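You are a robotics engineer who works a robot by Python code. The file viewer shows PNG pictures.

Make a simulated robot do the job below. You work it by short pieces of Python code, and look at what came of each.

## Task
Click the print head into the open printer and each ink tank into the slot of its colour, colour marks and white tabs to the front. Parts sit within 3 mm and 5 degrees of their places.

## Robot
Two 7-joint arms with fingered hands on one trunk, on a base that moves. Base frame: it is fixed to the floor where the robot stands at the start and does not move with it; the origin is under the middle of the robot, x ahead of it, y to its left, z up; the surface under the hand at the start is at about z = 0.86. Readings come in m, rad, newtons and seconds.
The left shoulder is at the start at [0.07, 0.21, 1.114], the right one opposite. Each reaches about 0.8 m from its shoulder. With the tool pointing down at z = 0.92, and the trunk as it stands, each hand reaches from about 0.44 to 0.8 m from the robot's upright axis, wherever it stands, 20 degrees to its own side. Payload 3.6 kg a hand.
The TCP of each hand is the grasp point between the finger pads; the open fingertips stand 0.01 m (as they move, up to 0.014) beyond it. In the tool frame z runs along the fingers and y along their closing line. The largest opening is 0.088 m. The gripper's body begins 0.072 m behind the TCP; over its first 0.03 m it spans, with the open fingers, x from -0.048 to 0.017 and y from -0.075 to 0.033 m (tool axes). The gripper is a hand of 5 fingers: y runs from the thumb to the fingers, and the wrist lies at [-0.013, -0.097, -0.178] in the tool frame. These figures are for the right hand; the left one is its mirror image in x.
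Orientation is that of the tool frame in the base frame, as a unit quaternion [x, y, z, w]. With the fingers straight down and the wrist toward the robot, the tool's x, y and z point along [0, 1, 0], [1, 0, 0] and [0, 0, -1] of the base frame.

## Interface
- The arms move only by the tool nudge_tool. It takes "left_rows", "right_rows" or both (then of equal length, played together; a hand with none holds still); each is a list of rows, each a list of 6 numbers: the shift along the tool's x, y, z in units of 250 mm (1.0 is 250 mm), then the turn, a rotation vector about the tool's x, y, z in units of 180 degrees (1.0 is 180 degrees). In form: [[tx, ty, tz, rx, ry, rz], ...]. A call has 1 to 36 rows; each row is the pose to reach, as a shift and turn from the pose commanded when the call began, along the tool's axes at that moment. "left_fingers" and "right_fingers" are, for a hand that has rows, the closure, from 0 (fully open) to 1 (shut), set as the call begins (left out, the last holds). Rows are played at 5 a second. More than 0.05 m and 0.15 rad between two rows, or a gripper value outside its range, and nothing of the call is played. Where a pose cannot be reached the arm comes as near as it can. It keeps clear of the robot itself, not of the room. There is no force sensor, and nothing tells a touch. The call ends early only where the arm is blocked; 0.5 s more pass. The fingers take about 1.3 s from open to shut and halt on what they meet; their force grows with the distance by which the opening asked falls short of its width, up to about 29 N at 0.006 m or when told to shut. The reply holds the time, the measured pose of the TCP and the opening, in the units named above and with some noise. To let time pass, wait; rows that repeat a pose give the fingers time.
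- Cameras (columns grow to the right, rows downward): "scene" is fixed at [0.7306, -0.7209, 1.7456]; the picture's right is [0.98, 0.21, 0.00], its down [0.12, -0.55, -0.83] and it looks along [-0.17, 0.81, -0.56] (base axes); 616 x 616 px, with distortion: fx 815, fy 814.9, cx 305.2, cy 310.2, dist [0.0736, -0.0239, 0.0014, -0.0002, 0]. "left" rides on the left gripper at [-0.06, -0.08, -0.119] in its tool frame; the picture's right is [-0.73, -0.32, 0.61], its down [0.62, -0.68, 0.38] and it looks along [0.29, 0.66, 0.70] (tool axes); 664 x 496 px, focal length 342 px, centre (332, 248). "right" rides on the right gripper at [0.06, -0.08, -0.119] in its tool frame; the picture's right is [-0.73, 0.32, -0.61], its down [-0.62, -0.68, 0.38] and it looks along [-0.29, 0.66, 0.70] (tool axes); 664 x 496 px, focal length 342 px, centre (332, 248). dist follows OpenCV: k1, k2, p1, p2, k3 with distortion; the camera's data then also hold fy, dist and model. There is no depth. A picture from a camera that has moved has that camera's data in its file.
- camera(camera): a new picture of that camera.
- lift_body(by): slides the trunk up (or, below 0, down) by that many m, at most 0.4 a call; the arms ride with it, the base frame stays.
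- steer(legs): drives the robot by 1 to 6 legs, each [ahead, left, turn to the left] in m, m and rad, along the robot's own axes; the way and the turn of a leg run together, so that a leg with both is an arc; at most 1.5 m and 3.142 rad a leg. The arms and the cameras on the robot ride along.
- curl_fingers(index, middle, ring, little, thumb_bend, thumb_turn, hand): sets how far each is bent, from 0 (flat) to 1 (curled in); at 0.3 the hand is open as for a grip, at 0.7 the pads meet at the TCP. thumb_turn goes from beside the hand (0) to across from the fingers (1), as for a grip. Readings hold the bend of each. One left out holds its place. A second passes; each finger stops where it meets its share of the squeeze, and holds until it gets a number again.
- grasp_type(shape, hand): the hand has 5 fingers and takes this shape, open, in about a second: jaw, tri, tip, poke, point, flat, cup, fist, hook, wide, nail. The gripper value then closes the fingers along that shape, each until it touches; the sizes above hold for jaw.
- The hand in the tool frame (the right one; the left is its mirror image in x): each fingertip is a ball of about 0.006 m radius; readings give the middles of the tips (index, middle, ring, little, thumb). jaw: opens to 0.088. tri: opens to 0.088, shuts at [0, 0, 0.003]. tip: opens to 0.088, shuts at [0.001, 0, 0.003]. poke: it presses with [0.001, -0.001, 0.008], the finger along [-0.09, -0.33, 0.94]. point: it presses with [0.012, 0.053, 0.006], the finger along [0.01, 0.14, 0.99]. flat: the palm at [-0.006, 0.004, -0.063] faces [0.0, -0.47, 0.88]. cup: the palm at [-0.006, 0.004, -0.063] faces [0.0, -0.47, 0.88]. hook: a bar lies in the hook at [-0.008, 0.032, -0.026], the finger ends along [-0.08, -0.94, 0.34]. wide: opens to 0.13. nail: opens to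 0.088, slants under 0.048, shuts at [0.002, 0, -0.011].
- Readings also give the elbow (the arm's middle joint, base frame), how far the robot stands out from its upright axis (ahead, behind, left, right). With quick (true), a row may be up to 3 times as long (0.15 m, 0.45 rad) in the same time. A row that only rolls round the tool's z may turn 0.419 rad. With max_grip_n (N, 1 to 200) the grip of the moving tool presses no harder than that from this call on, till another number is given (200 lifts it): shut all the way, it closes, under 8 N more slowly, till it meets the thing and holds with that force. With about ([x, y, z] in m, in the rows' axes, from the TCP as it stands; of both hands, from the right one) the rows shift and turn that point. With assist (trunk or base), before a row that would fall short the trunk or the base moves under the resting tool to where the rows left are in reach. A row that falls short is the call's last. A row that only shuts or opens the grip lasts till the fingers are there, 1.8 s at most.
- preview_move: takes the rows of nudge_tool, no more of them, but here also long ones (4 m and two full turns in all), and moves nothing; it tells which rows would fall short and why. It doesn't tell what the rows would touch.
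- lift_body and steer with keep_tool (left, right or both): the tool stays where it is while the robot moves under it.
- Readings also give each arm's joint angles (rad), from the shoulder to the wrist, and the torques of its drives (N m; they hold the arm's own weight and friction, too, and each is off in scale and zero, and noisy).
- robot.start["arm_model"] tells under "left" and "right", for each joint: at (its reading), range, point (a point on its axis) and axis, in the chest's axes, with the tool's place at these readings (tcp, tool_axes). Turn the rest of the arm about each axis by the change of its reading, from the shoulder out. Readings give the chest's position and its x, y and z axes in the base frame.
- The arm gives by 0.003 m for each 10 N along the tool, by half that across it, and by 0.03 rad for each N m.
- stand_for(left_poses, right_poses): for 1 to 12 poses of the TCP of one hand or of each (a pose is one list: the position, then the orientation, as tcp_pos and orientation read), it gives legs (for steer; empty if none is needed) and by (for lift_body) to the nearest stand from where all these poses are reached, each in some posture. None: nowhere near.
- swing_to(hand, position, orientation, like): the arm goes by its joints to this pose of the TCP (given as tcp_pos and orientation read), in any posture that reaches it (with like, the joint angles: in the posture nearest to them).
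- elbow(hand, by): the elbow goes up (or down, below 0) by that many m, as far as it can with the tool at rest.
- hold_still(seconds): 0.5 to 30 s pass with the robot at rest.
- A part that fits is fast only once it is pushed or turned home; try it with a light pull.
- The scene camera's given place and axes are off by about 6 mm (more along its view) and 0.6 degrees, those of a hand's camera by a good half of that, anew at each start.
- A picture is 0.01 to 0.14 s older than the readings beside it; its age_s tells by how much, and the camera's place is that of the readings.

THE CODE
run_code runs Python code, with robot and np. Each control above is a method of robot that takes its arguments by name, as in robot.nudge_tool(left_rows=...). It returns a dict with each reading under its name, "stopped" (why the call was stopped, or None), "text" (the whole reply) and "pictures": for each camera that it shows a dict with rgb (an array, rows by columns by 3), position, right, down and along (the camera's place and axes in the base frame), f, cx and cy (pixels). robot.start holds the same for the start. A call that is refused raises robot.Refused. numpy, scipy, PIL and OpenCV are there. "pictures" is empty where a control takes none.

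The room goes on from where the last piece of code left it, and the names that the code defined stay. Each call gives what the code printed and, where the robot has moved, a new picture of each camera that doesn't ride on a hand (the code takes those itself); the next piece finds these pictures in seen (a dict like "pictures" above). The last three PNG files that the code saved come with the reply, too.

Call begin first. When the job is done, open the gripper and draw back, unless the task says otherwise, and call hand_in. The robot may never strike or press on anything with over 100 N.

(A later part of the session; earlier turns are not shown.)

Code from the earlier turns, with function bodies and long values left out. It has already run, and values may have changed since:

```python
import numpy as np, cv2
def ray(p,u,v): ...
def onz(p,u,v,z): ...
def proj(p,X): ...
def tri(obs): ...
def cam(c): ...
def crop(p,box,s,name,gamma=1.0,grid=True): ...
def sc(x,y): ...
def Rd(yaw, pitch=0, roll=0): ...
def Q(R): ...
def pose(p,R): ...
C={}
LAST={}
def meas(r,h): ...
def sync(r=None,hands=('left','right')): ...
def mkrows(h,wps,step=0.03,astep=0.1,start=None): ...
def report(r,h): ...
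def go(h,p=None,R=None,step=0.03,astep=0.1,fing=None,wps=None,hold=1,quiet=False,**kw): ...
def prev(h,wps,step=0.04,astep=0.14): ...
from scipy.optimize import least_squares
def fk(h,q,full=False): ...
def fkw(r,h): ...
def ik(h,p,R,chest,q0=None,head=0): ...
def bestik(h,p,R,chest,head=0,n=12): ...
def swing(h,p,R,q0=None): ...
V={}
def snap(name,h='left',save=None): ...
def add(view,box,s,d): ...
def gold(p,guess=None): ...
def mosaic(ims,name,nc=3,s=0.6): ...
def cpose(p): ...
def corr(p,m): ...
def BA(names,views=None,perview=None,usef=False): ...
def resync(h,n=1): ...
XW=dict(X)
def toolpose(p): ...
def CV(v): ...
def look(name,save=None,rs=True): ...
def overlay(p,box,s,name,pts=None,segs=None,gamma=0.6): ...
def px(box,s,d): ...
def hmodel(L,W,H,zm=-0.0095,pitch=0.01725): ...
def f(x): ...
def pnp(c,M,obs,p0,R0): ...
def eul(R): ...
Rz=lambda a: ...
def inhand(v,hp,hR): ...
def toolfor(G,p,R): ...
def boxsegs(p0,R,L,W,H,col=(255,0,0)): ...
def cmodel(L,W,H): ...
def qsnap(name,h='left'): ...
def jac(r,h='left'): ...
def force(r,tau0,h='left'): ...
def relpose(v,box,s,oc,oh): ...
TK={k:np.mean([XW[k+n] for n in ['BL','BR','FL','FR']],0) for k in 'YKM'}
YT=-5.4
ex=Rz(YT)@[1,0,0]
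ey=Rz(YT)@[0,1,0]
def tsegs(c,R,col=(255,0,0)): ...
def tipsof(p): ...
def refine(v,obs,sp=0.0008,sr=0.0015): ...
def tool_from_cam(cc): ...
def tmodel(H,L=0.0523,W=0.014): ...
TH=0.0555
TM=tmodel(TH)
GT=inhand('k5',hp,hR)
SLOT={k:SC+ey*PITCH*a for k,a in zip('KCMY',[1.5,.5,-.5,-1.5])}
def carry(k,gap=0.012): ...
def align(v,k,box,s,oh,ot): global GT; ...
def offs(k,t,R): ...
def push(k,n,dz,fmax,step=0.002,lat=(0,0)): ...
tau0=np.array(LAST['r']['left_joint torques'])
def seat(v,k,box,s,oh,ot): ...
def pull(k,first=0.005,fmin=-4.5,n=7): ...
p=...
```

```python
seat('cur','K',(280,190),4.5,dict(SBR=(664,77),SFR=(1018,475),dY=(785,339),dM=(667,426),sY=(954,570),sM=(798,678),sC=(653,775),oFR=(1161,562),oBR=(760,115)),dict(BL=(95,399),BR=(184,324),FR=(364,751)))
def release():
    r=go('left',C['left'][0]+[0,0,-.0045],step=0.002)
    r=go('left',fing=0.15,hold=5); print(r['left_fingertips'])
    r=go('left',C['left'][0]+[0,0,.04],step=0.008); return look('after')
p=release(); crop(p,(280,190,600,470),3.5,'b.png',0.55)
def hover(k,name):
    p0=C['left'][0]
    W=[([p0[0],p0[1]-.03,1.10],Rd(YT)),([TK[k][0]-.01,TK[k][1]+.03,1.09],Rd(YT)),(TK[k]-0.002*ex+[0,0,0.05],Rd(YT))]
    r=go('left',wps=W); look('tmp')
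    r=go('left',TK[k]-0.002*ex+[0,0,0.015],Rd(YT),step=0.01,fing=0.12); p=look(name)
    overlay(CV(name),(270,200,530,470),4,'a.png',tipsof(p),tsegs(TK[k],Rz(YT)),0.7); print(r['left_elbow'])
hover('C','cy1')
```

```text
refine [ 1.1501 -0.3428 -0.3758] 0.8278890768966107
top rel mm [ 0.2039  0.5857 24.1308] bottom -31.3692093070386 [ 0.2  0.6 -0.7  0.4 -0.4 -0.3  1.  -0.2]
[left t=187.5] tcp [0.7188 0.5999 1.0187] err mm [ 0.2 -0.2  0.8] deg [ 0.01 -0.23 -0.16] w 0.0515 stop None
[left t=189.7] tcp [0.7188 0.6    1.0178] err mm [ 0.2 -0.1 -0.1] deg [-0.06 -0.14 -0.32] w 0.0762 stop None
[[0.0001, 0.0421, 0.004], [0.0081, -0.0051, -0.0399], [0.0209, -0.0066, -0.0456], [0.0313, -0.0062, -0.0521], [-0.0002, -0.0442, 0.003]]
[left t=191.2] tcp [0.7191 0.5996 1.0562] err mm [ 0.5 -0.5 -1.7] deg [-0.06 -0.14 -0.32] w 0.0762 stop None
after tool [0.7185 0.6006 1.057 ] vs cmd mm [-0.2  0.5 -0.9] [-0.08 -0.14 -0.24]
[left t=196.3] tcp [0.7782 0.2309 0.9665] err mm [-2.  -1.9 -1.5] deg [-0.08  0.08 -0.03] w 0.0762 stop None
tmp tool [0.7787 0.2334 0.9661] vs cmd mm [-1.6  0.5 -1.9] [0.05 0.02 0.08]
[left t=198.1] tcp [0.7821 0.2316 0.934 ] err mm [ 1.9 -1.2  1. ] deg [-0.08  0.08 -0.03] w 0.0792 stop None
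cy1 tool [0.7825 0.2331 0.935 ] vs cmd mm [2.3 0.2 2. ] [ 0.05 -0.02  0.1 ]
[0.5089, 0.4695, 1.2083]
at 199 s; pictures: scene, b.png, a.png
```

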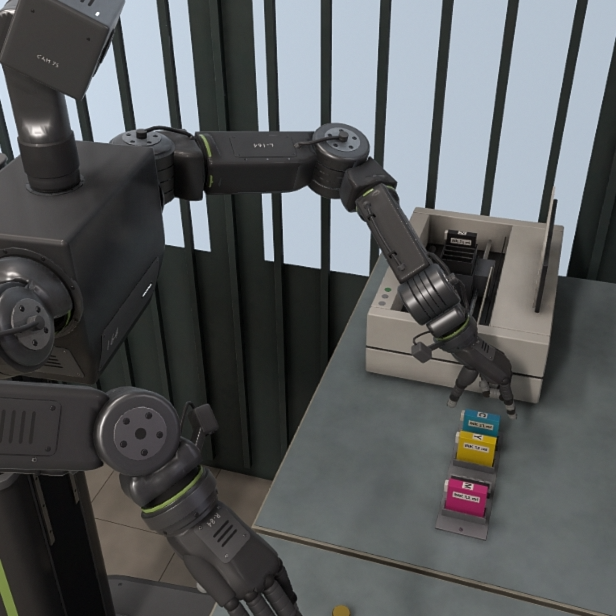

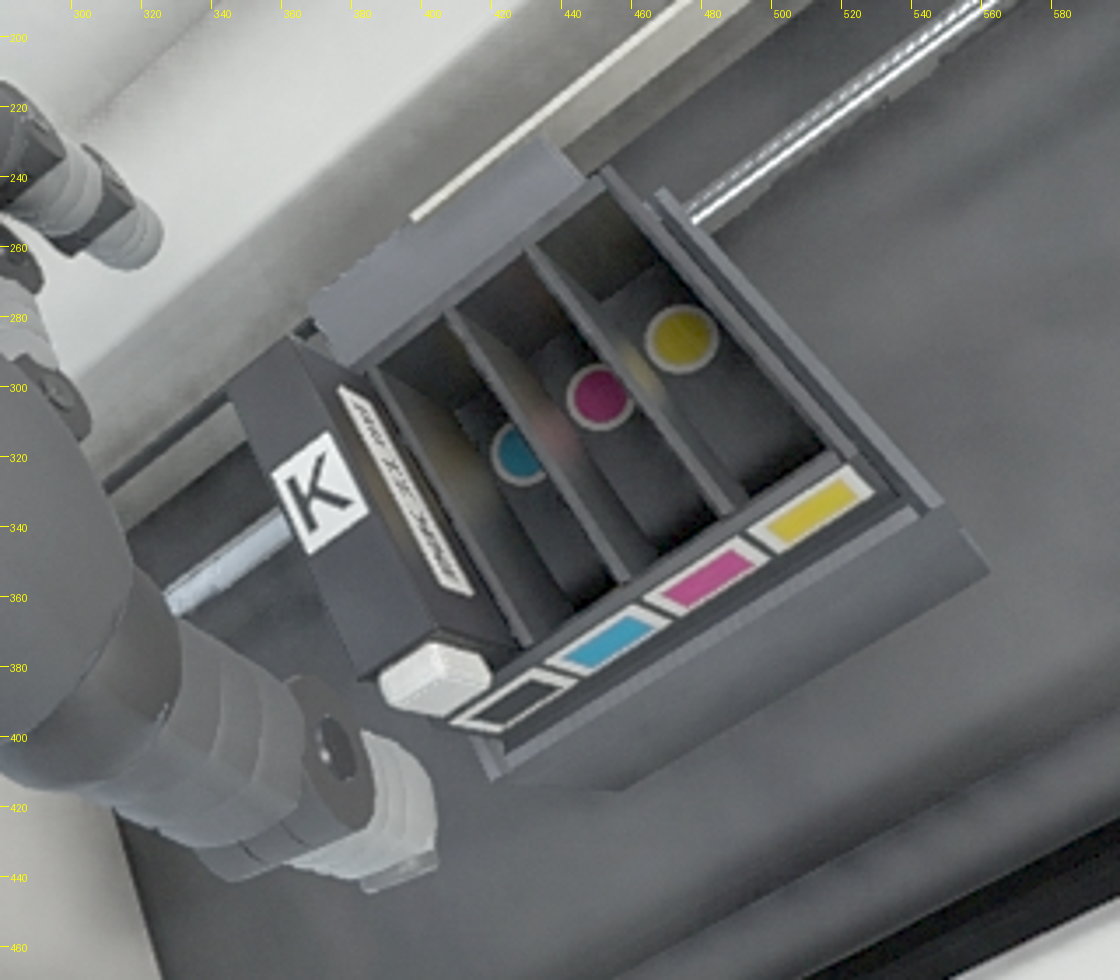

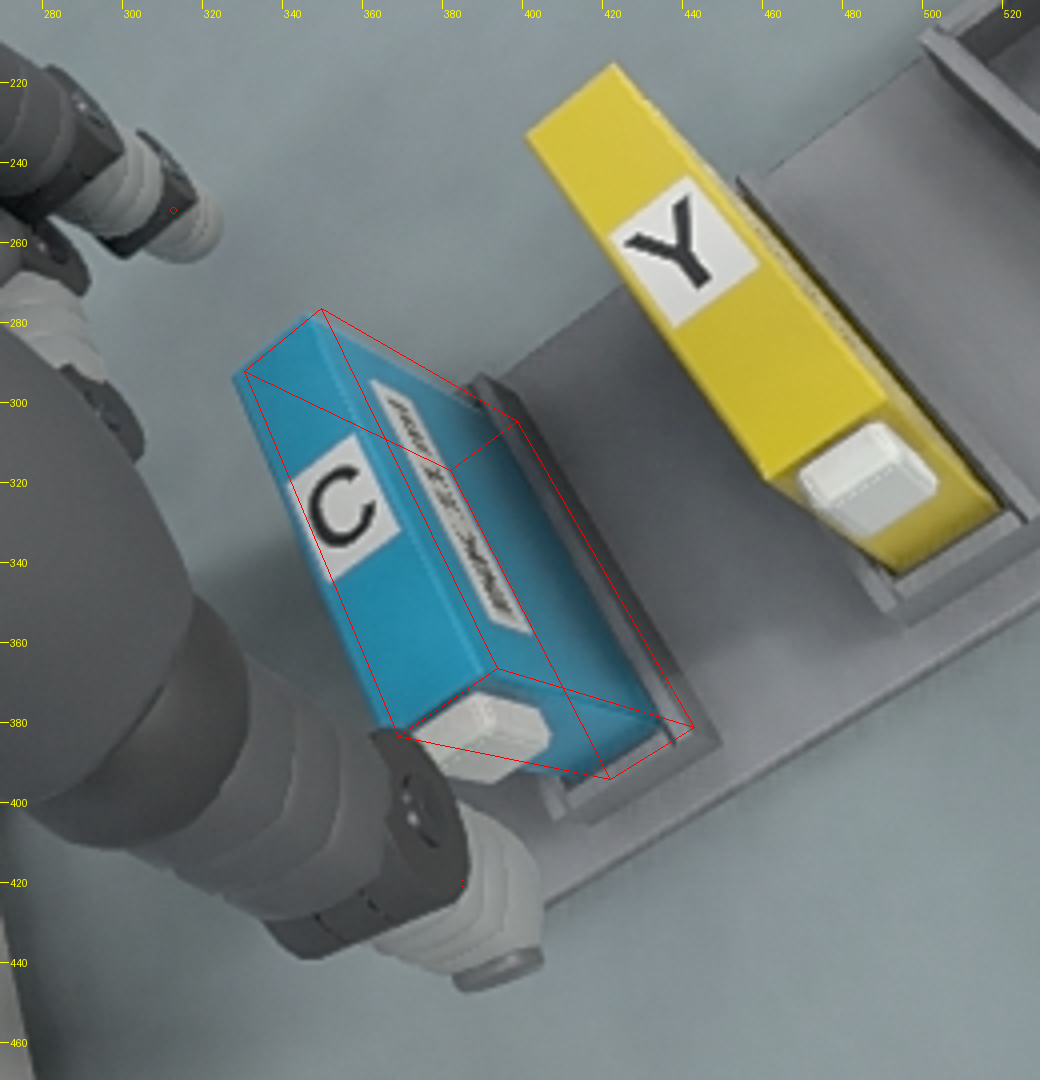

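```python
for n in ['BL','BR','FL','FR']: XW['C'+n]=TK['C']+Rz(YT)@TM[n]
cc=refine('cy1',px((270,200),4,dict(CBL=(231,377),CBR=(310,314),CFR=(487,675),YBL=(524,135),YBR=(614,61),YFL=(767,481),YFR=(886,398))))
t,R=tool_from_cam(cc); print(t,R.T@(TK['C']-t)); C['left']=(t,R)
r=go('left',TK['C']-0.002*ex+[0,0,-0.0045],Rd(YT),step=0.005); 
r=go('left',fing=0.24,hold=2); p=look('cy2',rs=False)
overlay(CV('cy2'),(270,200,530,470),4,'a.png',tipsof(p),None,0.7); print(tipsof(p))
```

```text
refine [ 1.3849 -0.4607  0.0459] 0.7222000811489693
[0.7823 0.2322 0.9346] [ 0.0004 -0.0001  0.0166]
[left t=200.1] tcp [0.7812 0.2315 0.9144] err mm [ 1.  -1.3  0.9] deg [ 0.    0.   -0.03] w 0.0792 stop None
[left t=201.3] tcp [0.781  0.2315 0.9143] err mm [ 0.8 -1.3  0.8] deg [ 0.    0.   -0.03] w 0.0666 stop None
cy2 tool [0.7807 0.2318 0.9147] vs cmd mm [ 0.5 -1.1  1.2] [0.08 0.02 0.01]
[array([0.8201, 0.2286, 0.9124]), array([0.741 , 0.2354, 0.9125])]
at 202 s; pictures: scene, a.png
```

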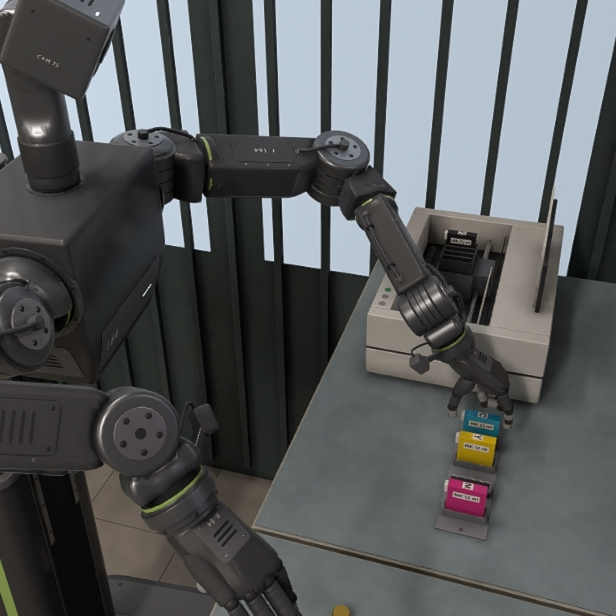

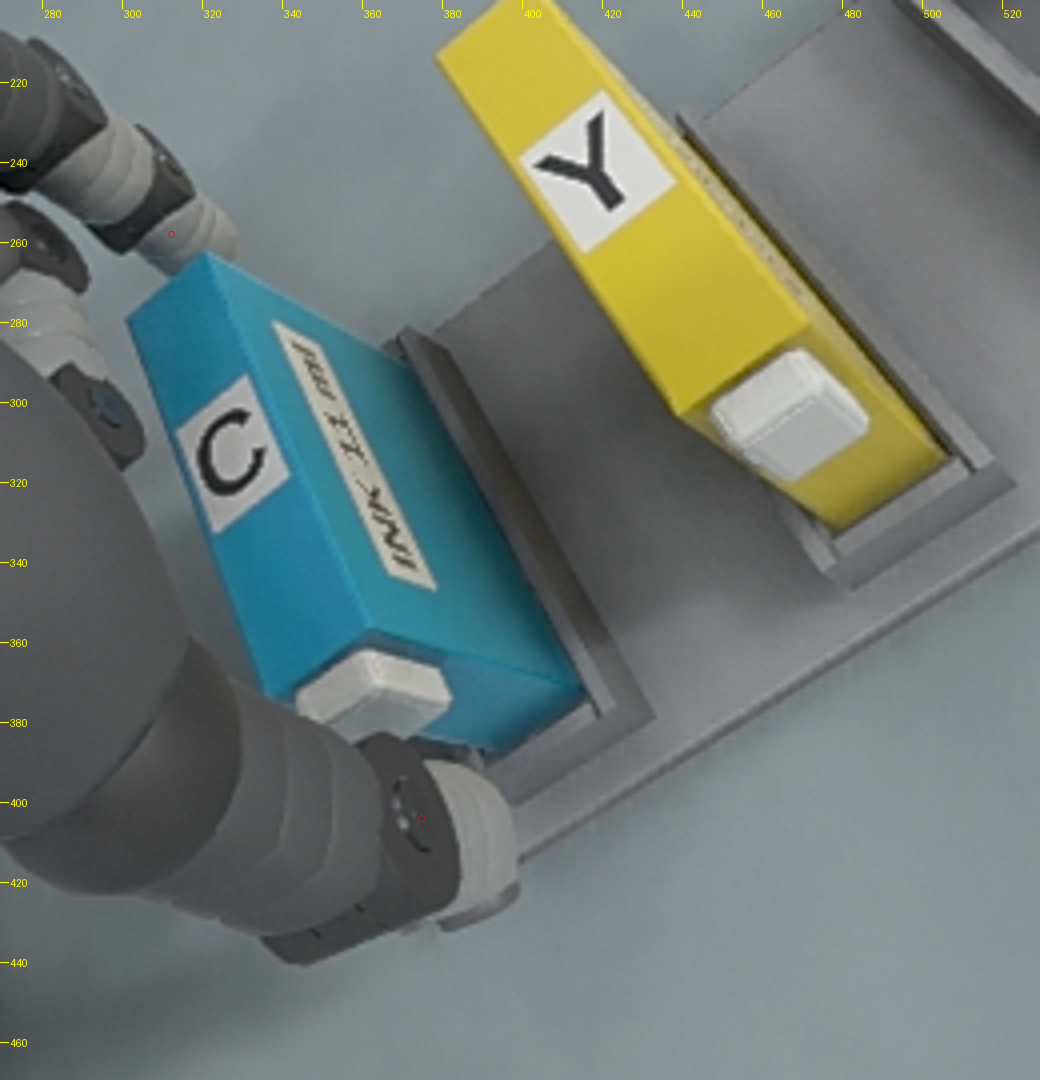

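```python
def griplift(name):
    r=go('left',fing=1.0,hold=8,max_grip_n=6,quiet=True); print(r['left_fingertips'][0],r['left_fingertips'][4])
    r=go('left',fing=1.0,hold=5,max_grip_n=14); print(r['left_fingertips'][0],r['left_fingertips'][4])
    tau=np.array(r['left_joint torques'])
    r=go('left',C['left'][0]+[0,0,0.016],step=0.004); print(force(r,tau))
    r=go('left',C['left'][0]+[0,0,0.06],step=0.012); print(force(r,tau),r['left_fingertips'][0],r['left_fingertips'][4])
    p=look(name); crop(p,(280,230,460,420),6,'a.png',0.6)
r=go('left',C['left'][0]+[0,0.0004,-0.0008])
griplift('cy3')
```

```text
[left t=202.4] tcp [0.781  0.2324 0.9119] err mm [ 0.8 -0.8 -0.8] deg [ 0.    0.   -0.03] w 0.0665 stop None
[-0.0003, 0.0325, 0.0048] [0.0, -0.0332, 0.0033]
[left t=206.1] tcp [0.781  0.2324 0.9118] err mm [ 0.8 -0.8 -0.9] deg [ 0.    0.   -0.03] w 0.052 stop None
[0.0001, 0.0314, 0.0044] [-0.0001, -0.032, 0.0028]
[left t=207.5] tcp [0.7813 0.232  0.9292] err mm [ 1.1 -1.2  0.5] deg [ 0.    0.   -0.03] w 0.052 stop None
[ 1.393  -0.6571 -2.2186]
[left t=209.0] tcp [0.7814 0.2327 0.9881] err mm [ 1.2 -0.5 -0.6] deg [ 0.    0.   -0.03] w 0.052 stop None
[ 0.6711 -0.3788 -1.7278] [0.0001, 0.0314, 0.0044] [-0.0001, -0.032, 0.0028]
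cy3 tool [0.7808 0.2335 0.988 ] vs cmd mm [ 0.5  0.2 -0.7] [ 0.07 -0.01  0.01]
at 210 s; pictures: scene, a.png
```

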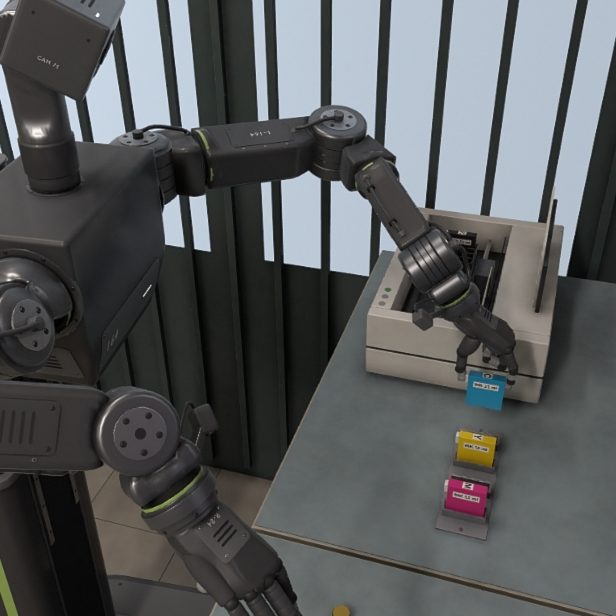

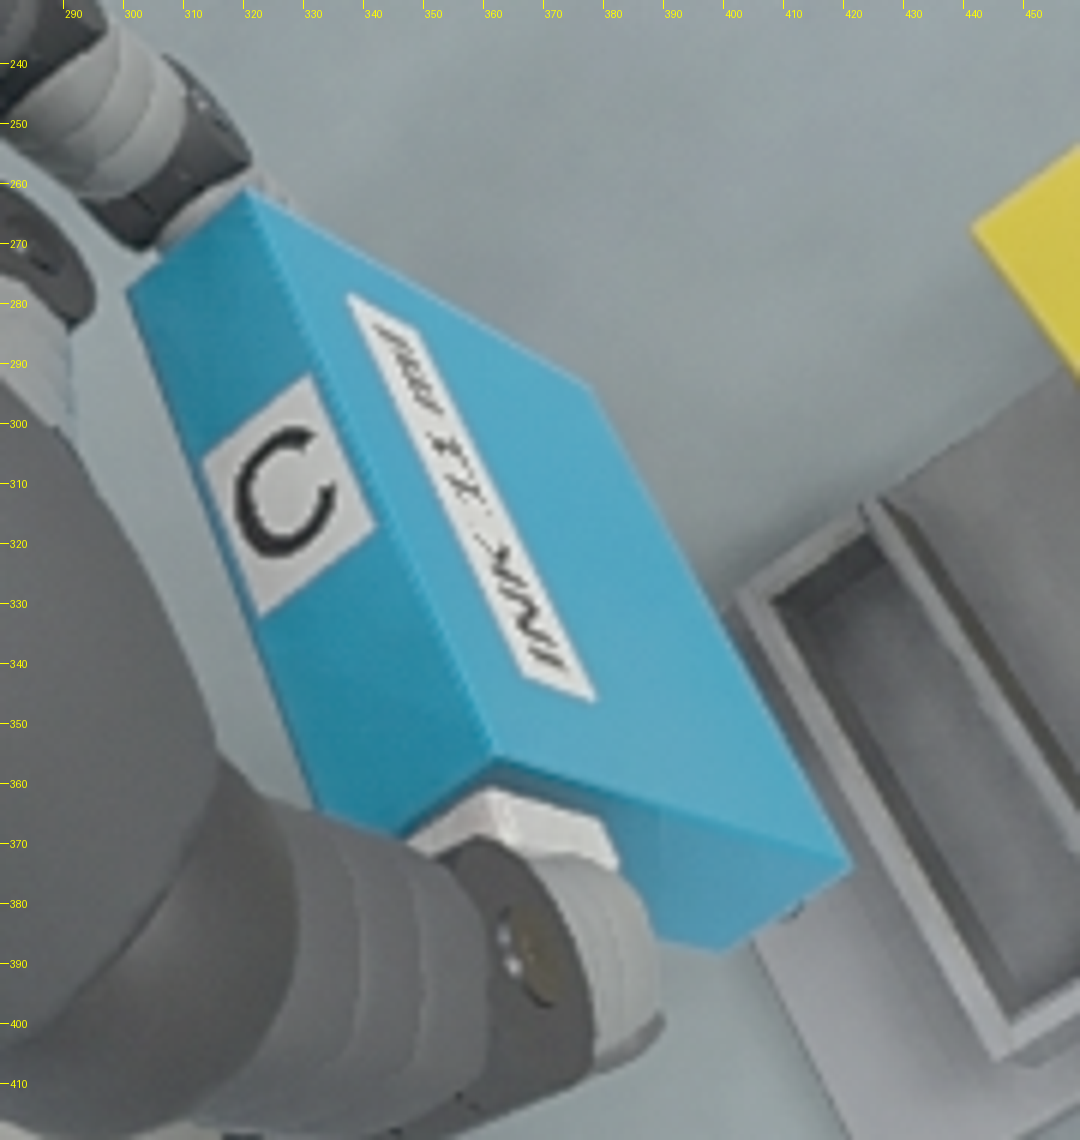

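```python
def fitheld(v,box,s,ot):
    global GT
    t,R=toolpose(V[v]); hp,hR=pnp(CV(v),TM,px(box,s,ot),t,Rz(YT)); GT=inhand(v,hp,hR); print(GT[0]*1e3,eul(hR))
fitheld('cy3',(280,230),6,dict(BL=(125,290),BR=(249,186),FR=(497,756),BRb=(590,386),FRb=(854,864),FLb=(722,953)))
def carry(k,gap=0.008):
    tp,tR=toolfor(GT,SLOT[k]-0.001*ey+[0,0,TH+gap],Rz(YT)); p0=C['left'][0]
    W=[([p0[0]-.01,p0[1]+.01,1.11],None),([tp[0],tp[1]-.04,1.12],tR),(tp+[0,0,.032],tR)]
    r=go('left',wps=W,step=0.025); look('tmp')
    r=go('left',tp+[0,0,.022],tR,step=0.008); look('tmp')
    r=go('left',tp,tR,step=0.006); print(r['left_fingertips'][0],r['left_fingertips'][4],r['left_joint angles']); return r
r=carry('C'); p=look('cy4',rs=False); crop(p,(280,230,540,460),4.5,'a.png',0.55)
```

```text
res [ 0.1 -0.  -0.3  0.   0.1 -0.1  0.2  0.  -0.1  0.3 -0.  -0.3]
[ 0.6807  1.6037 -4.2671] [-5.35 -0.31  0.52]
[left t=214.8] tcp [0.7193 0.5828 1.0915] err mm [1.6 0.8 0.9] deg [0.2  0.07 0.01] w 0.0518 stop None
tmp tool [0.7201 0.5829 1.0907] vs cmd mm [2.5 1.  0.2] [ 0.17  0.01 -0.1 ]
[left t=216.2] tcp [0.7171 0.5803 1.0821] err mm [-0.6 -1.7  1.5] deg [-0.38  0.01 -0.08] w 0.0517 stop None
tmp tool [0.7171 0.5808 1.0813] vs cmd mm [-0.6 -1.2  0.8] [-0.32  0.03 -0.08]
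[left t=217.8] tcp [0.7169 0.5825 1.0576] err mm [-0.8  0.5 -1. ] deg [ 0.03  0.08 -0.08] w 0.0517 stop None
[0.0, 0.0316, 0.0031] [0.0002, -0.0317, 0.0034] [1.632, 1.4, -1.648, 1.513, 1.574, -0.916, 0.023]
cy4 tool [0.7164 0.5826 1.0578] vs cmd mm [-1.3  0.7 -0.8] [ 0.21  0.18 -0.02]
at 218 s; pictures: scene, a.png
```

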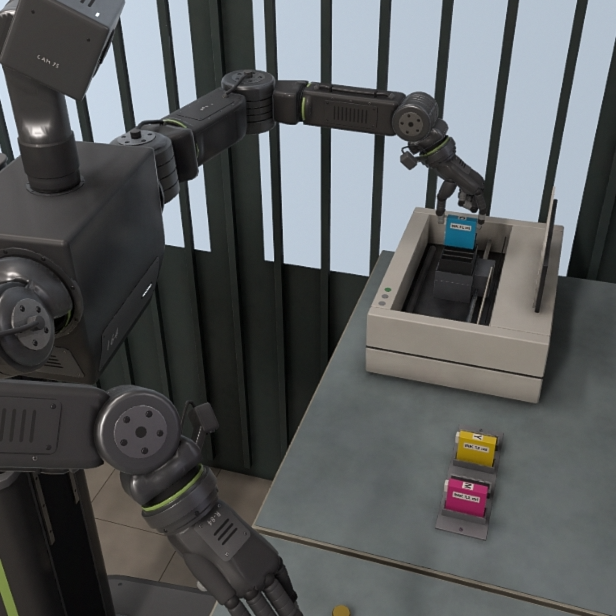

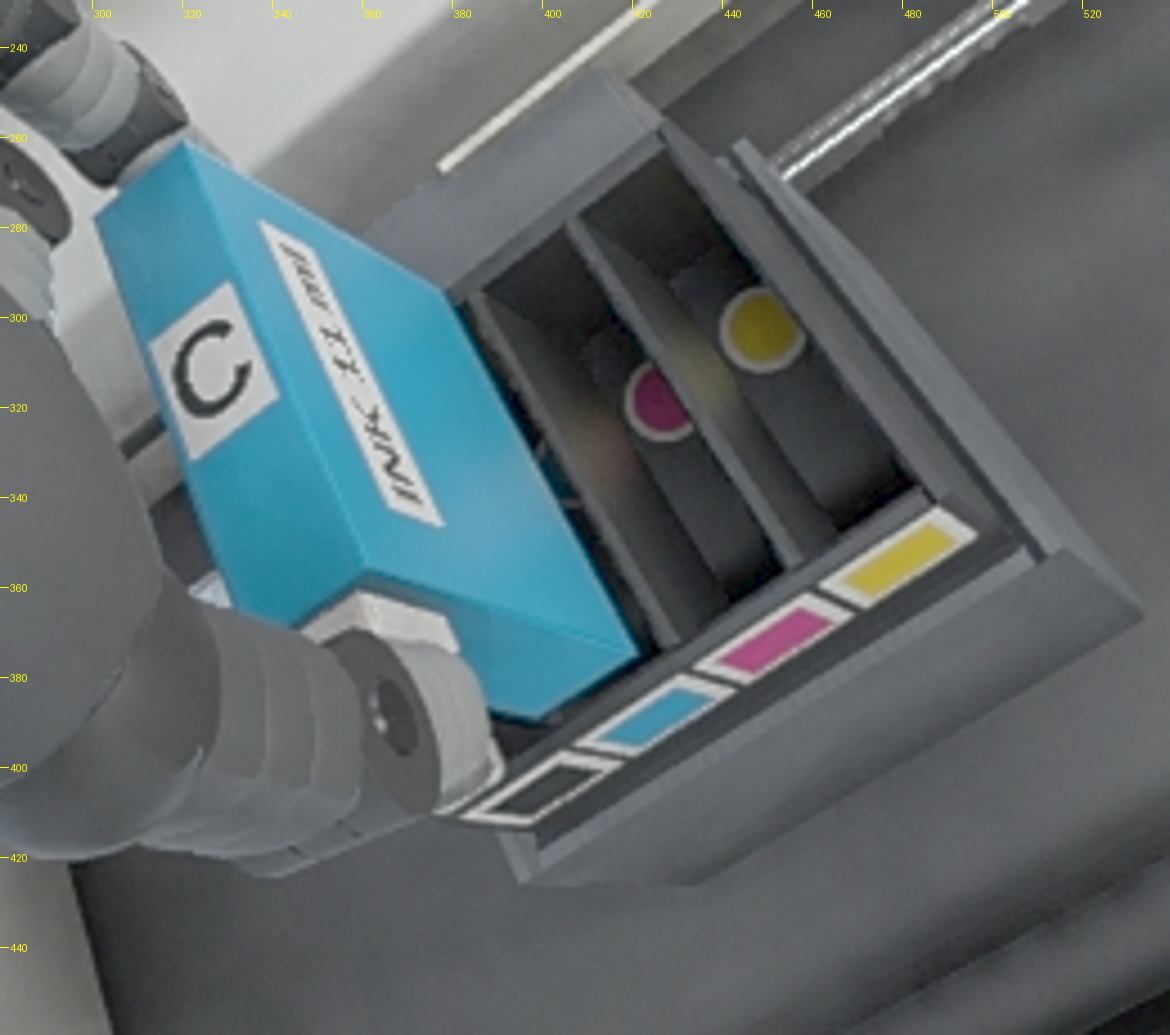

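```python
t,R=align('cy4','C',(280,230),4.5,dict(SBR=(666,115),SFR=(945,493),dY=(762,331),dM=(667,401),sY=(899,557),sM=(773,641),sC=(656,716),sK=(543,790),oFL=(521,884),oBR=(742,138),oFR=(1062,548),bFR=(1145,614)),
  dict(BL=(94,218),BR=(186,139),FR=(366,567),BRb=(443,289),FRb=(641,652),FLb=(540,720)))
print(t-C['left'][0])
b=offs('C',t,R)
r=go('left',C['left'][0]-Rz(YT)@[b[0],b[1],b[2]-0.002],step=0.003,hold=2); p=qsnap('cy5'); crop(p,(280,230,540,460),4.5,'a.png',0.55)
```

```text
refine [ 0.2173 -0.3745 -0.4147] 1.3702981769577036
res [-0.2 -0.3 -0.4  0.1  0.3  0.1  0.5  0.5 -0.3  0.3  0.1 -0.6]
top rel mm [-1.0998 -1.1327 63.7366] bottom rel mm [-1.7237 -1.1047  8.2401] ang [-0.35  0.64  0.02] inhand [ 0.4283  1.8829 -4.7605]
[-0.0014  0.0003 -0.0003]
[left t=219.4] tcp [0.7179 0.5817 1.052 ] err mm [-1.6 -1.2 -0.3] deg [0.12 0.15 0.01] w 0.0517 stop None
at 219 s; pictures: scene, a.png
```

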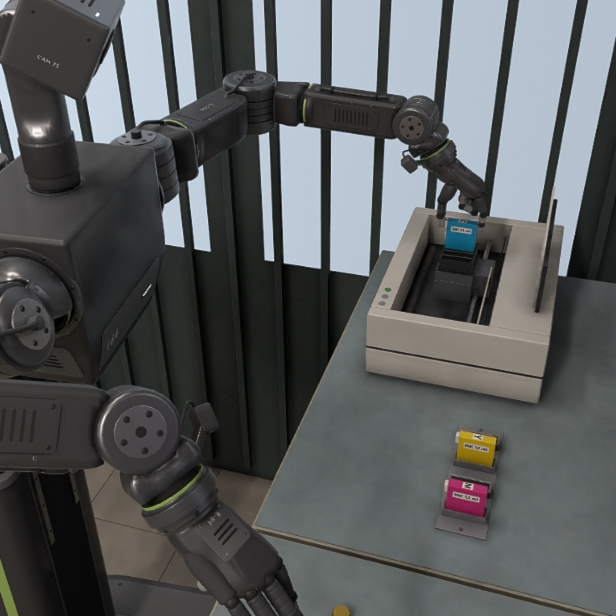

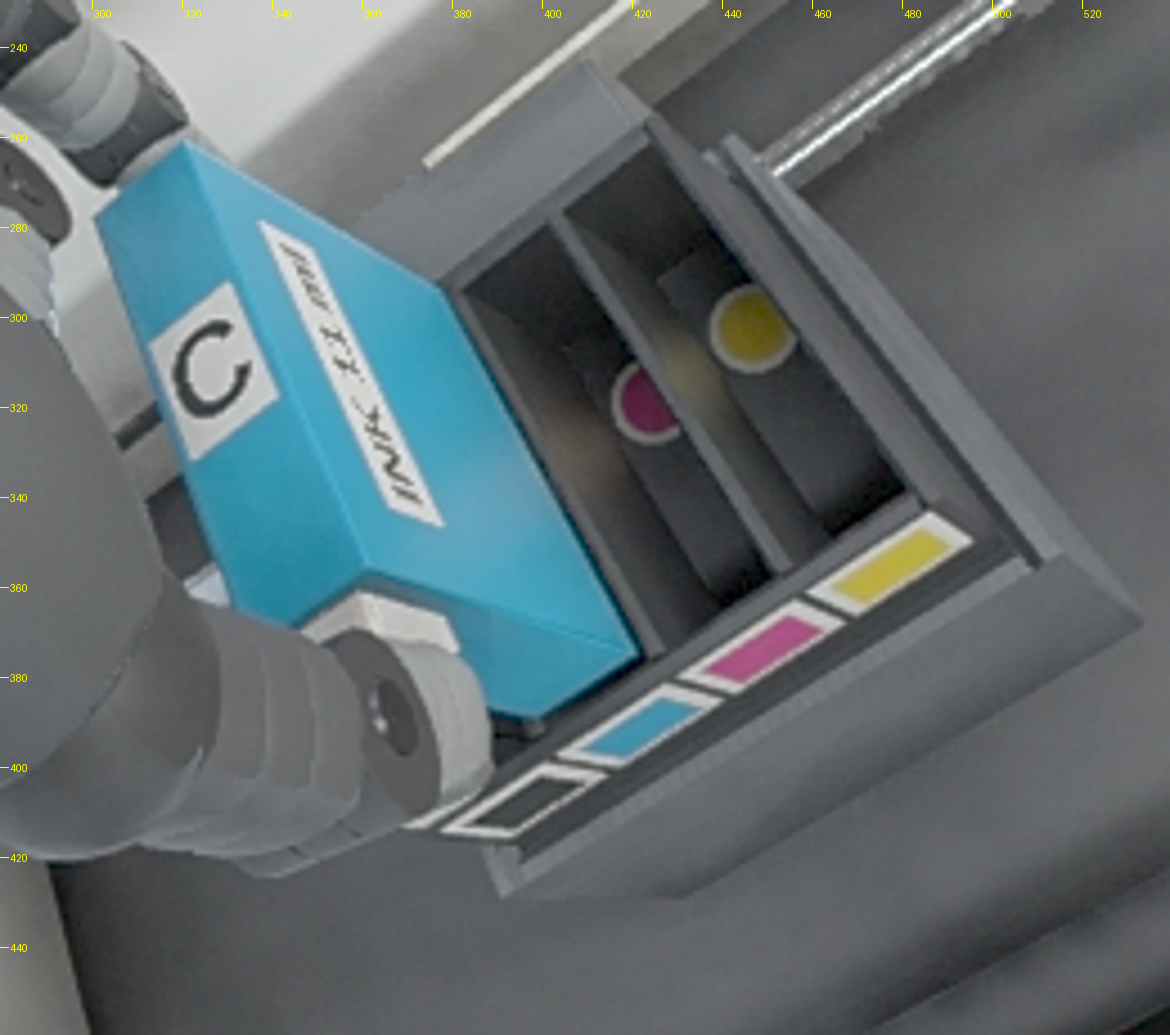

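```python
t,R=align('cy5','C',(280,230),4.5,dict(SBR=(654,109),SFR=(938,497),dY=(753,329),dM=(654,402),sY=(890,563),sM=(760,650),sC=(641,726),sK=(526,802),oFL=(505,898),oBR=(733,132),oFR=(1059,552),bFR=(1143,620)),
  dict(BL=(94,218),BR=(186,139),FR=(366,567),BRb=(443,289),FRb=(641,652),FLb=(540,720)))
b=offs('C',t,R)
tau0=np.array(LAST['r']['left_joint torques'])
if np.abs(b[:2]).max()<0.0014:
    r=go('left',C['left'][0]-Rz(YT)@[b[0],b[1],0.0005],hold=1)
    p=push('C',3,0.004,4); crop(p,(280,190,540,440),4.5,'a.png',0.55)
```

```text
refine [ 0.1306 -1.6277 -1.2031] 1.2594955760664845
res [-0.2 -0.3 -0.4  0.1  0.3  0.1  0.5  0.5 -0.3  0.3  0.1 -0.6]
top rel mm [ 0.5234 -1.3    57.8534] bottom rel mm [-0.0492 -1.3138  2.3563] ang [-0.38  0.59 -0.02] inhand [ 0.4283  1.8829 -4.7605]
[left t=219.9] tcp [0.7175 0.5829 1.051 ] err mm [-2.2 -1.3 -0.8] deg [0.12 0.15 0.01] w 0.0517 stop None
tool [0.7185 0.5844 1.0466] lag [-1.2  0.2 -1.2] bottom [ 0.2  1.2 -3.5] F [-0.5  0.3  0.7] 0.0517
tool [0.7182 0.5836 1.0428] lag [-1.5 -0.6 -1. ] bottom [-0.1  0.4 -7.3] F [ 1.2 -0.1 -0.1] 0.0517
tool [0.7181 0.5839 1.0391] lag [-1.6 -0.3 -0.8] bottom [ -0.    0.6 -11. ] F [ 0.1 -0.   1.5] 0.0517
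at 223 s; pictures: scene, a.png
```

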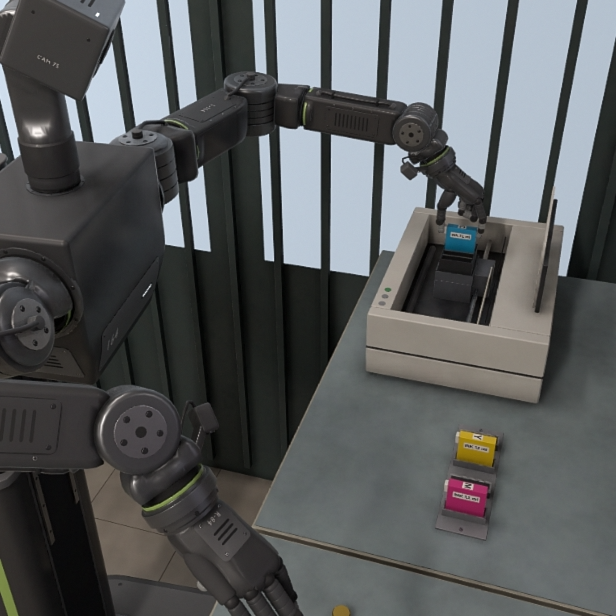

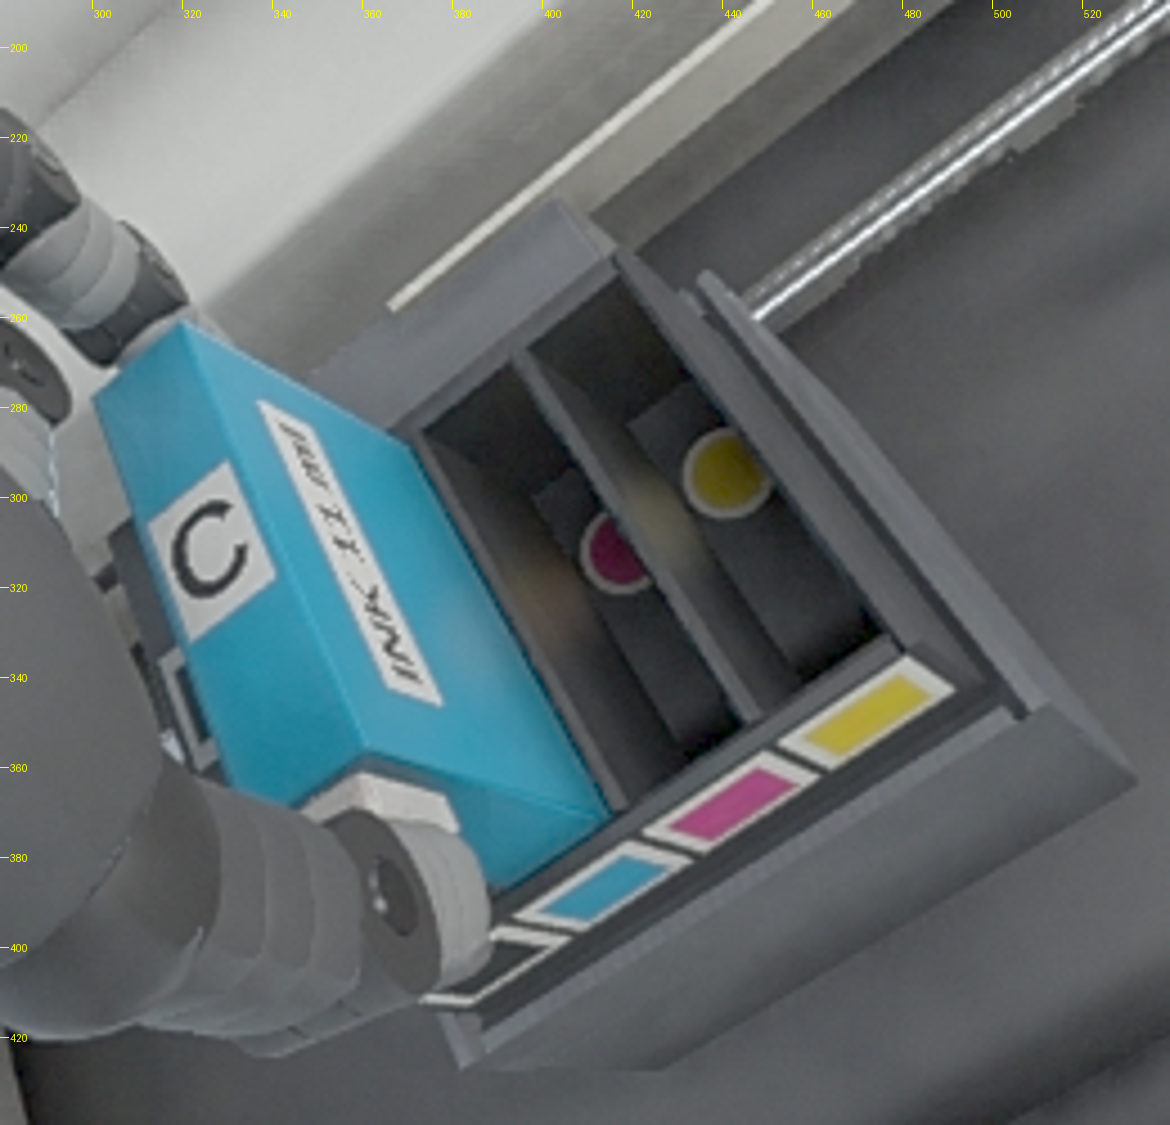

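```python
p=push('C',2,0.004,6)
p=push('C',11,0.0025,15,step=0.0015); crop(p,(280,190,540,440),4.5,'a.png',0.55); print(LAST['r']['left_fingertips'])
```

```text
tool [0.7175 0.5829 1.0377] lag [-2.2 -1.4  1.9] bottom [ -0.6  -0.5 -12.3] F [0.3 0.3 4.2] 0.0517
tool [0.718  0.5833 1.0321] lag [-1.7 -0.9  0.3] bottom [ -0.1   0.  -18. ] F [ 1.1 -0.6  2. ] 0.0517
tool [0.7188 0.5838 1.0304] lag [-0.9 -0.4  1.1] bottom [  0.7   0.6 -19.6] F [ 0.4 -0.1  3.8] 0.0517
tool [0.718  0.584  1.0291] lag [-1.7 -0.2  2.3] bottom [ -0.1   0.7 -20.9] F [-0.   0.   6.6] 0.0515
tool [0.7176 0.5837 1.0289] lag [-2.1 -0.5  4.6] bottom [ -0.6   0.4 -21.1] F [ 0.4 -0.6  8.3] 0.0515
tool [0.7185 0.5839 1.0251] lag [-1.2 -0.3  3.3] bottom [  0.3   0.7 -25. ] F [ 0.1 -0.3  6.9] 0.0515
tool [0.7185 0.5827 1.0228] lag [-1.2 -1.5  3.5] bottom [  0.4  -0.5 -27.3] F [0.1 0.  7.3] 0.0515
tool [0.7185 0.583  1.0198] lag [-1.2 -1.2  2.9] bottom [  0.5  -0.2 -30.3] F [-0.6 -0.2  6.4] 0.0515
tool [0.7183 0.5822 1.0172] lag [-1.4 -2.   2.9] bottom [  0.4  -1.  -32.9] F [0.2 0.4 7. ] 0.0515
tool [0.7178 0.583  1.0169] lag [-1.9 -1.2  5.1] bottom [ -0.1  -0.3 -33.2] F [ 1.  -0.3 10.2] 0.0511
tool [0.7173 0.582  1.0164] lag [-2.4 -2.2  7.1] bottom [ -0.5  -1.3 -33.6] F [ 0.2  0.8 15.3] 0.0511
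[[0.0008, 0.0305, 0.0031], [0.0081, -0.001, -0.0488], [0.0213, -0.004, -0.0546], [0.0308, -0.0051, -0.0584], [0.0008, -0.0316, 0.0021]]
at 231 s; pictures: scene, a.png
```

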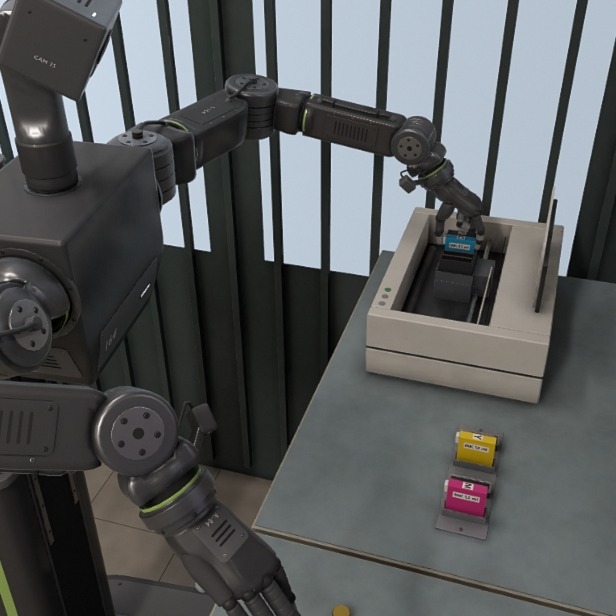

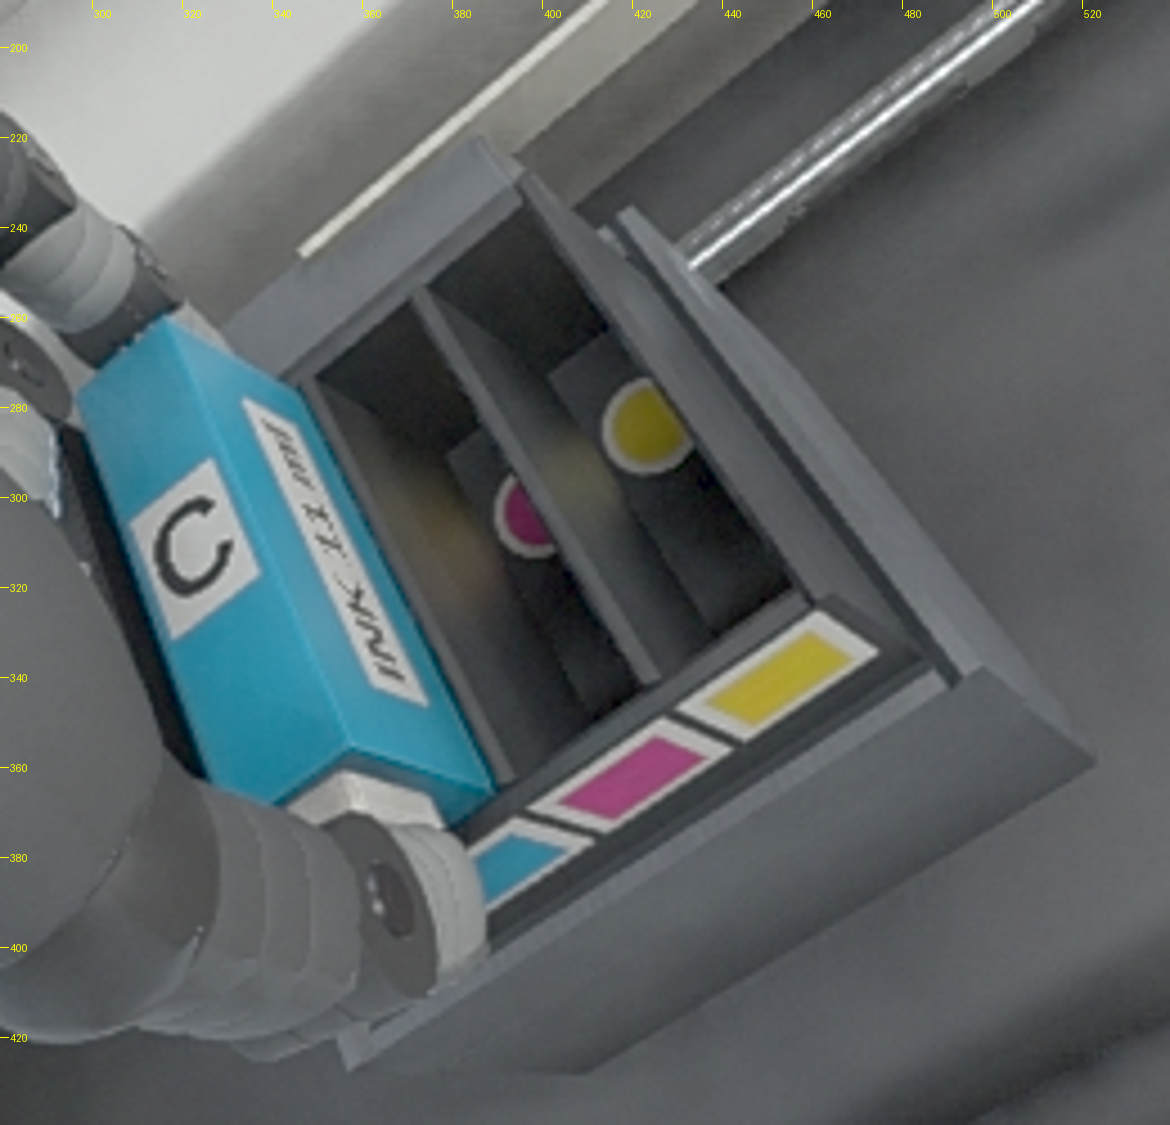

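```python
seat('cur','C',(280,190),4.5,dict(SBR=(527,171),SFR=(832,593),dY=(649,426),sY=(780,677),sM=(631,774),oFR=(986,666),oBR=(634,205),oFL=(349,1072),bFR=(1097,762)),dict(BL=(77,395),BR=(168,317),FR=(351,748)))
p=pull('C',fmin=-6.5,n=8); crop(p,(280,190,540,440),4.5,'a.png',0.55)
```

```text
refine [-0.141   0.2808  1.0214] 0.7975700742324534
top rel mm [ 0.1747  0.0159 23.756 ] bottom -31.744015792942946 [ 0.2  0.  -0.1  0.  -0.  -0.1  0.2  0.1]
tool [0.7181 0.5829 1.017 ] lag [-1.6 -1.3  1.2] F [1.4 0.1 5.2] 0.0511
tool [0.7184 0.583  1.017 ] lag [-1.3 -1.2 -0.3] F [ 2.1 -0.1  1.6] 0.0513
tool [0.7187 0.584  1.0177] lag [-1.  -0.2 -1.2] F [ 0.5 -0.6 -0.3] 0.0513
tool [0.7185 0.5842 1.0184] lag [-1.2  0.  -1.9] F [ 1.8 -0.6 -3.9] 0.0513
tool [0.7187 0.5835 1.019 ] lag [-1.  -0.7 -2.8] F [ 3.1 -1.1 -6.6] 0.0512
at 235 s; pictures: scene, a.png
```

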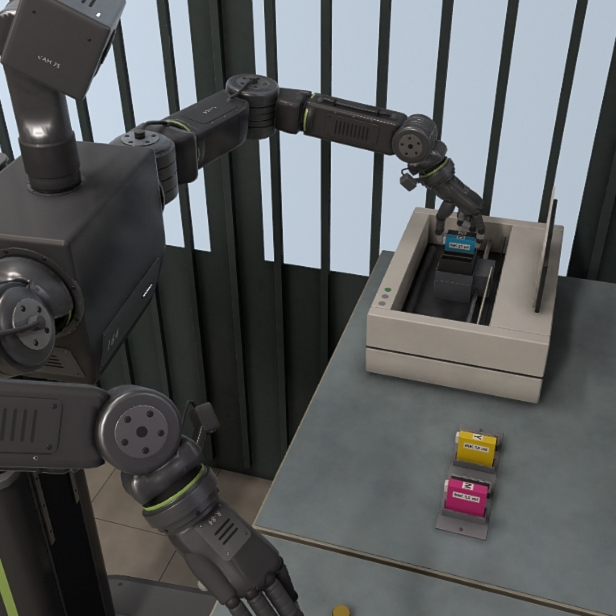

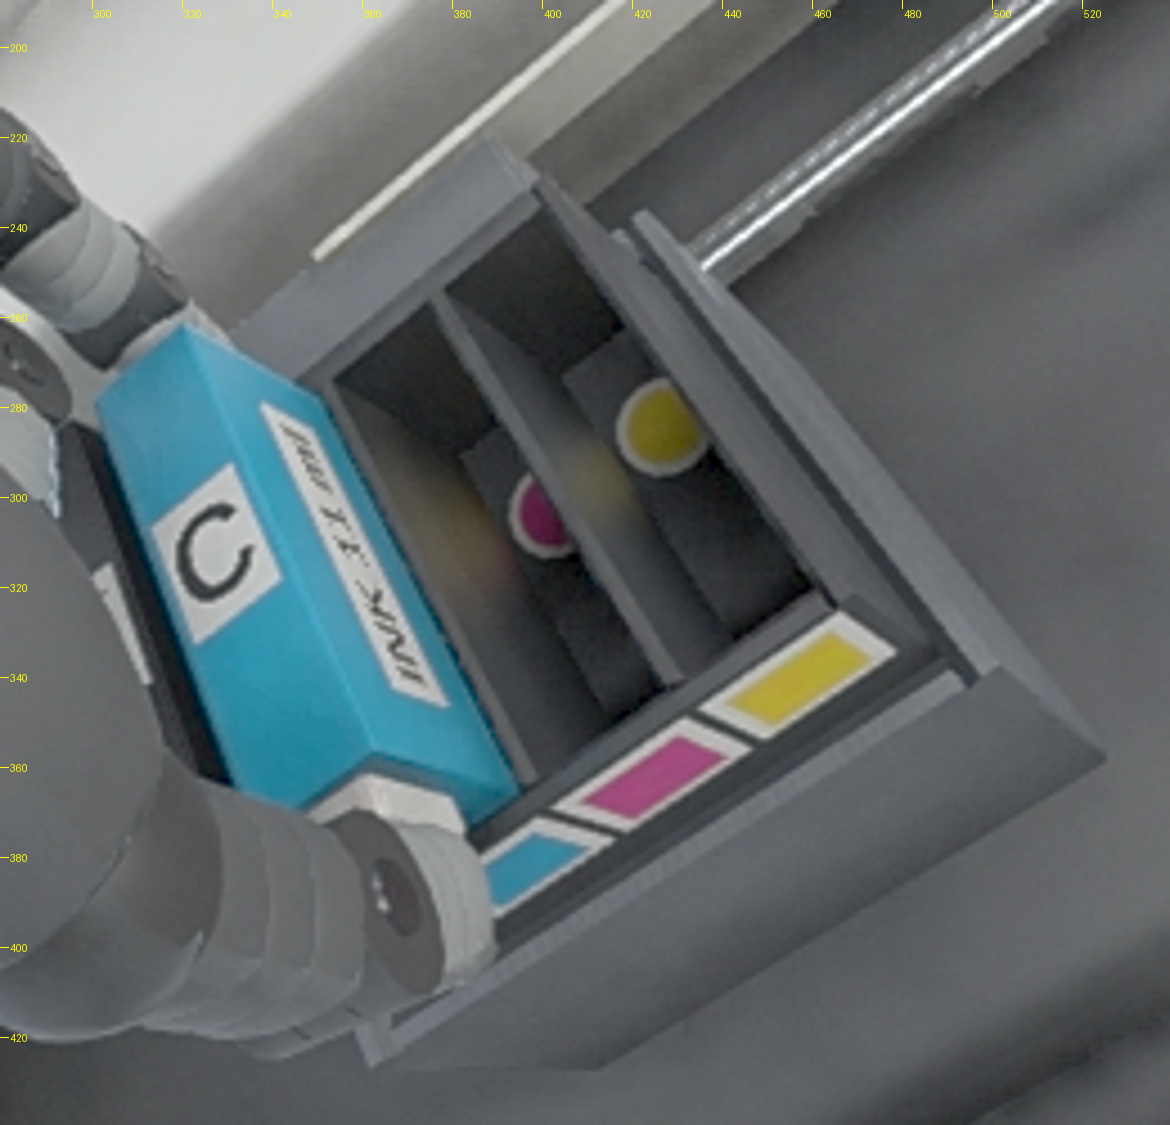

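```python
seat('cur','C',(280,190),4.5,dict(SBR=(543,175),SFR=(852,594),dY=(663,427),sY=(798,678),sM=(653,775),oFR=(1002,667),oBR=(646,208),oFL=(371,1069),bFR=(1107,758)),dict(BL=(96,403),BR=(186,323),FR=(371,752)))
p=release(); crop(p,(280,190,600,470),3.5,'b.png',0.55)
hover('M','m1')
```

```text
refine [ 0.479   0.4368 -0.0001] 0.7089742184956549
top rel mm [ 0.304   0.4778 23.7445] bottom -31.755510052298153 [ 0.3  0.5 -0.5 -0.3 -0.3  0.1  0.8  0.1]
[left t=235.6] tcp [0.7186 0.5832 1.018 ] err mm [-1.1 -1.   0.7] deg [ 0.11 -0.01  0.08] w 0.051 stop None
[left t=237.8] tcp [0.7174 0.5818 1.0171] err mm [-2.3 -2.4 -0.2] deg [0.12 0.15 0.01] w 0.0752 stop None
[[0.0002, 0.044, 0.0031], [0.0078, -0.0033, -0.04], [0.0202, -0.006, -0.0458], [0.0291, -0.0075, -0.0518], [0.0, -0.0444, 0.0032]]
[left t=239.3] tcp [0.7187 0.582  1.057 ] err mm [-1.  -2.2 -0.3] deg [0.12 0.15 0.01] w 0.0753 stop None
after tool [0.7199 0.5827 1.0559] vs cmd mm [ 0.2 -1.5 -1.4] [ 0.15  0.14 -0.04]
[left t=245.8] tcp [0.767  0.0846 0.9681] err mm [-0.1  1.9  1.5] deg [-0.16  0.01 -0.03] w 0.0753 stop None
tmp tool [0.7669 0.0855 0.9677] vs cmd mm [-0.2  2.9  1.1] [-0.07 -0.01 -0.04]
[left t=247.6] tcp [0.7668 0.0806 0.9321] err mm [-0.3 -2.1  0.5] deg [-0.16  0.01 -0.03] w 0.078 stop None
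m1 tool [0.7669 0.0812 0.9317] vs cmd mm [-0.2 -1.5  0.1] [-0.07  0.06  0.  ]
[0.5495, 0.3562, 1.2011]
at 248 s; pictures: scene, b.png, a.png
```

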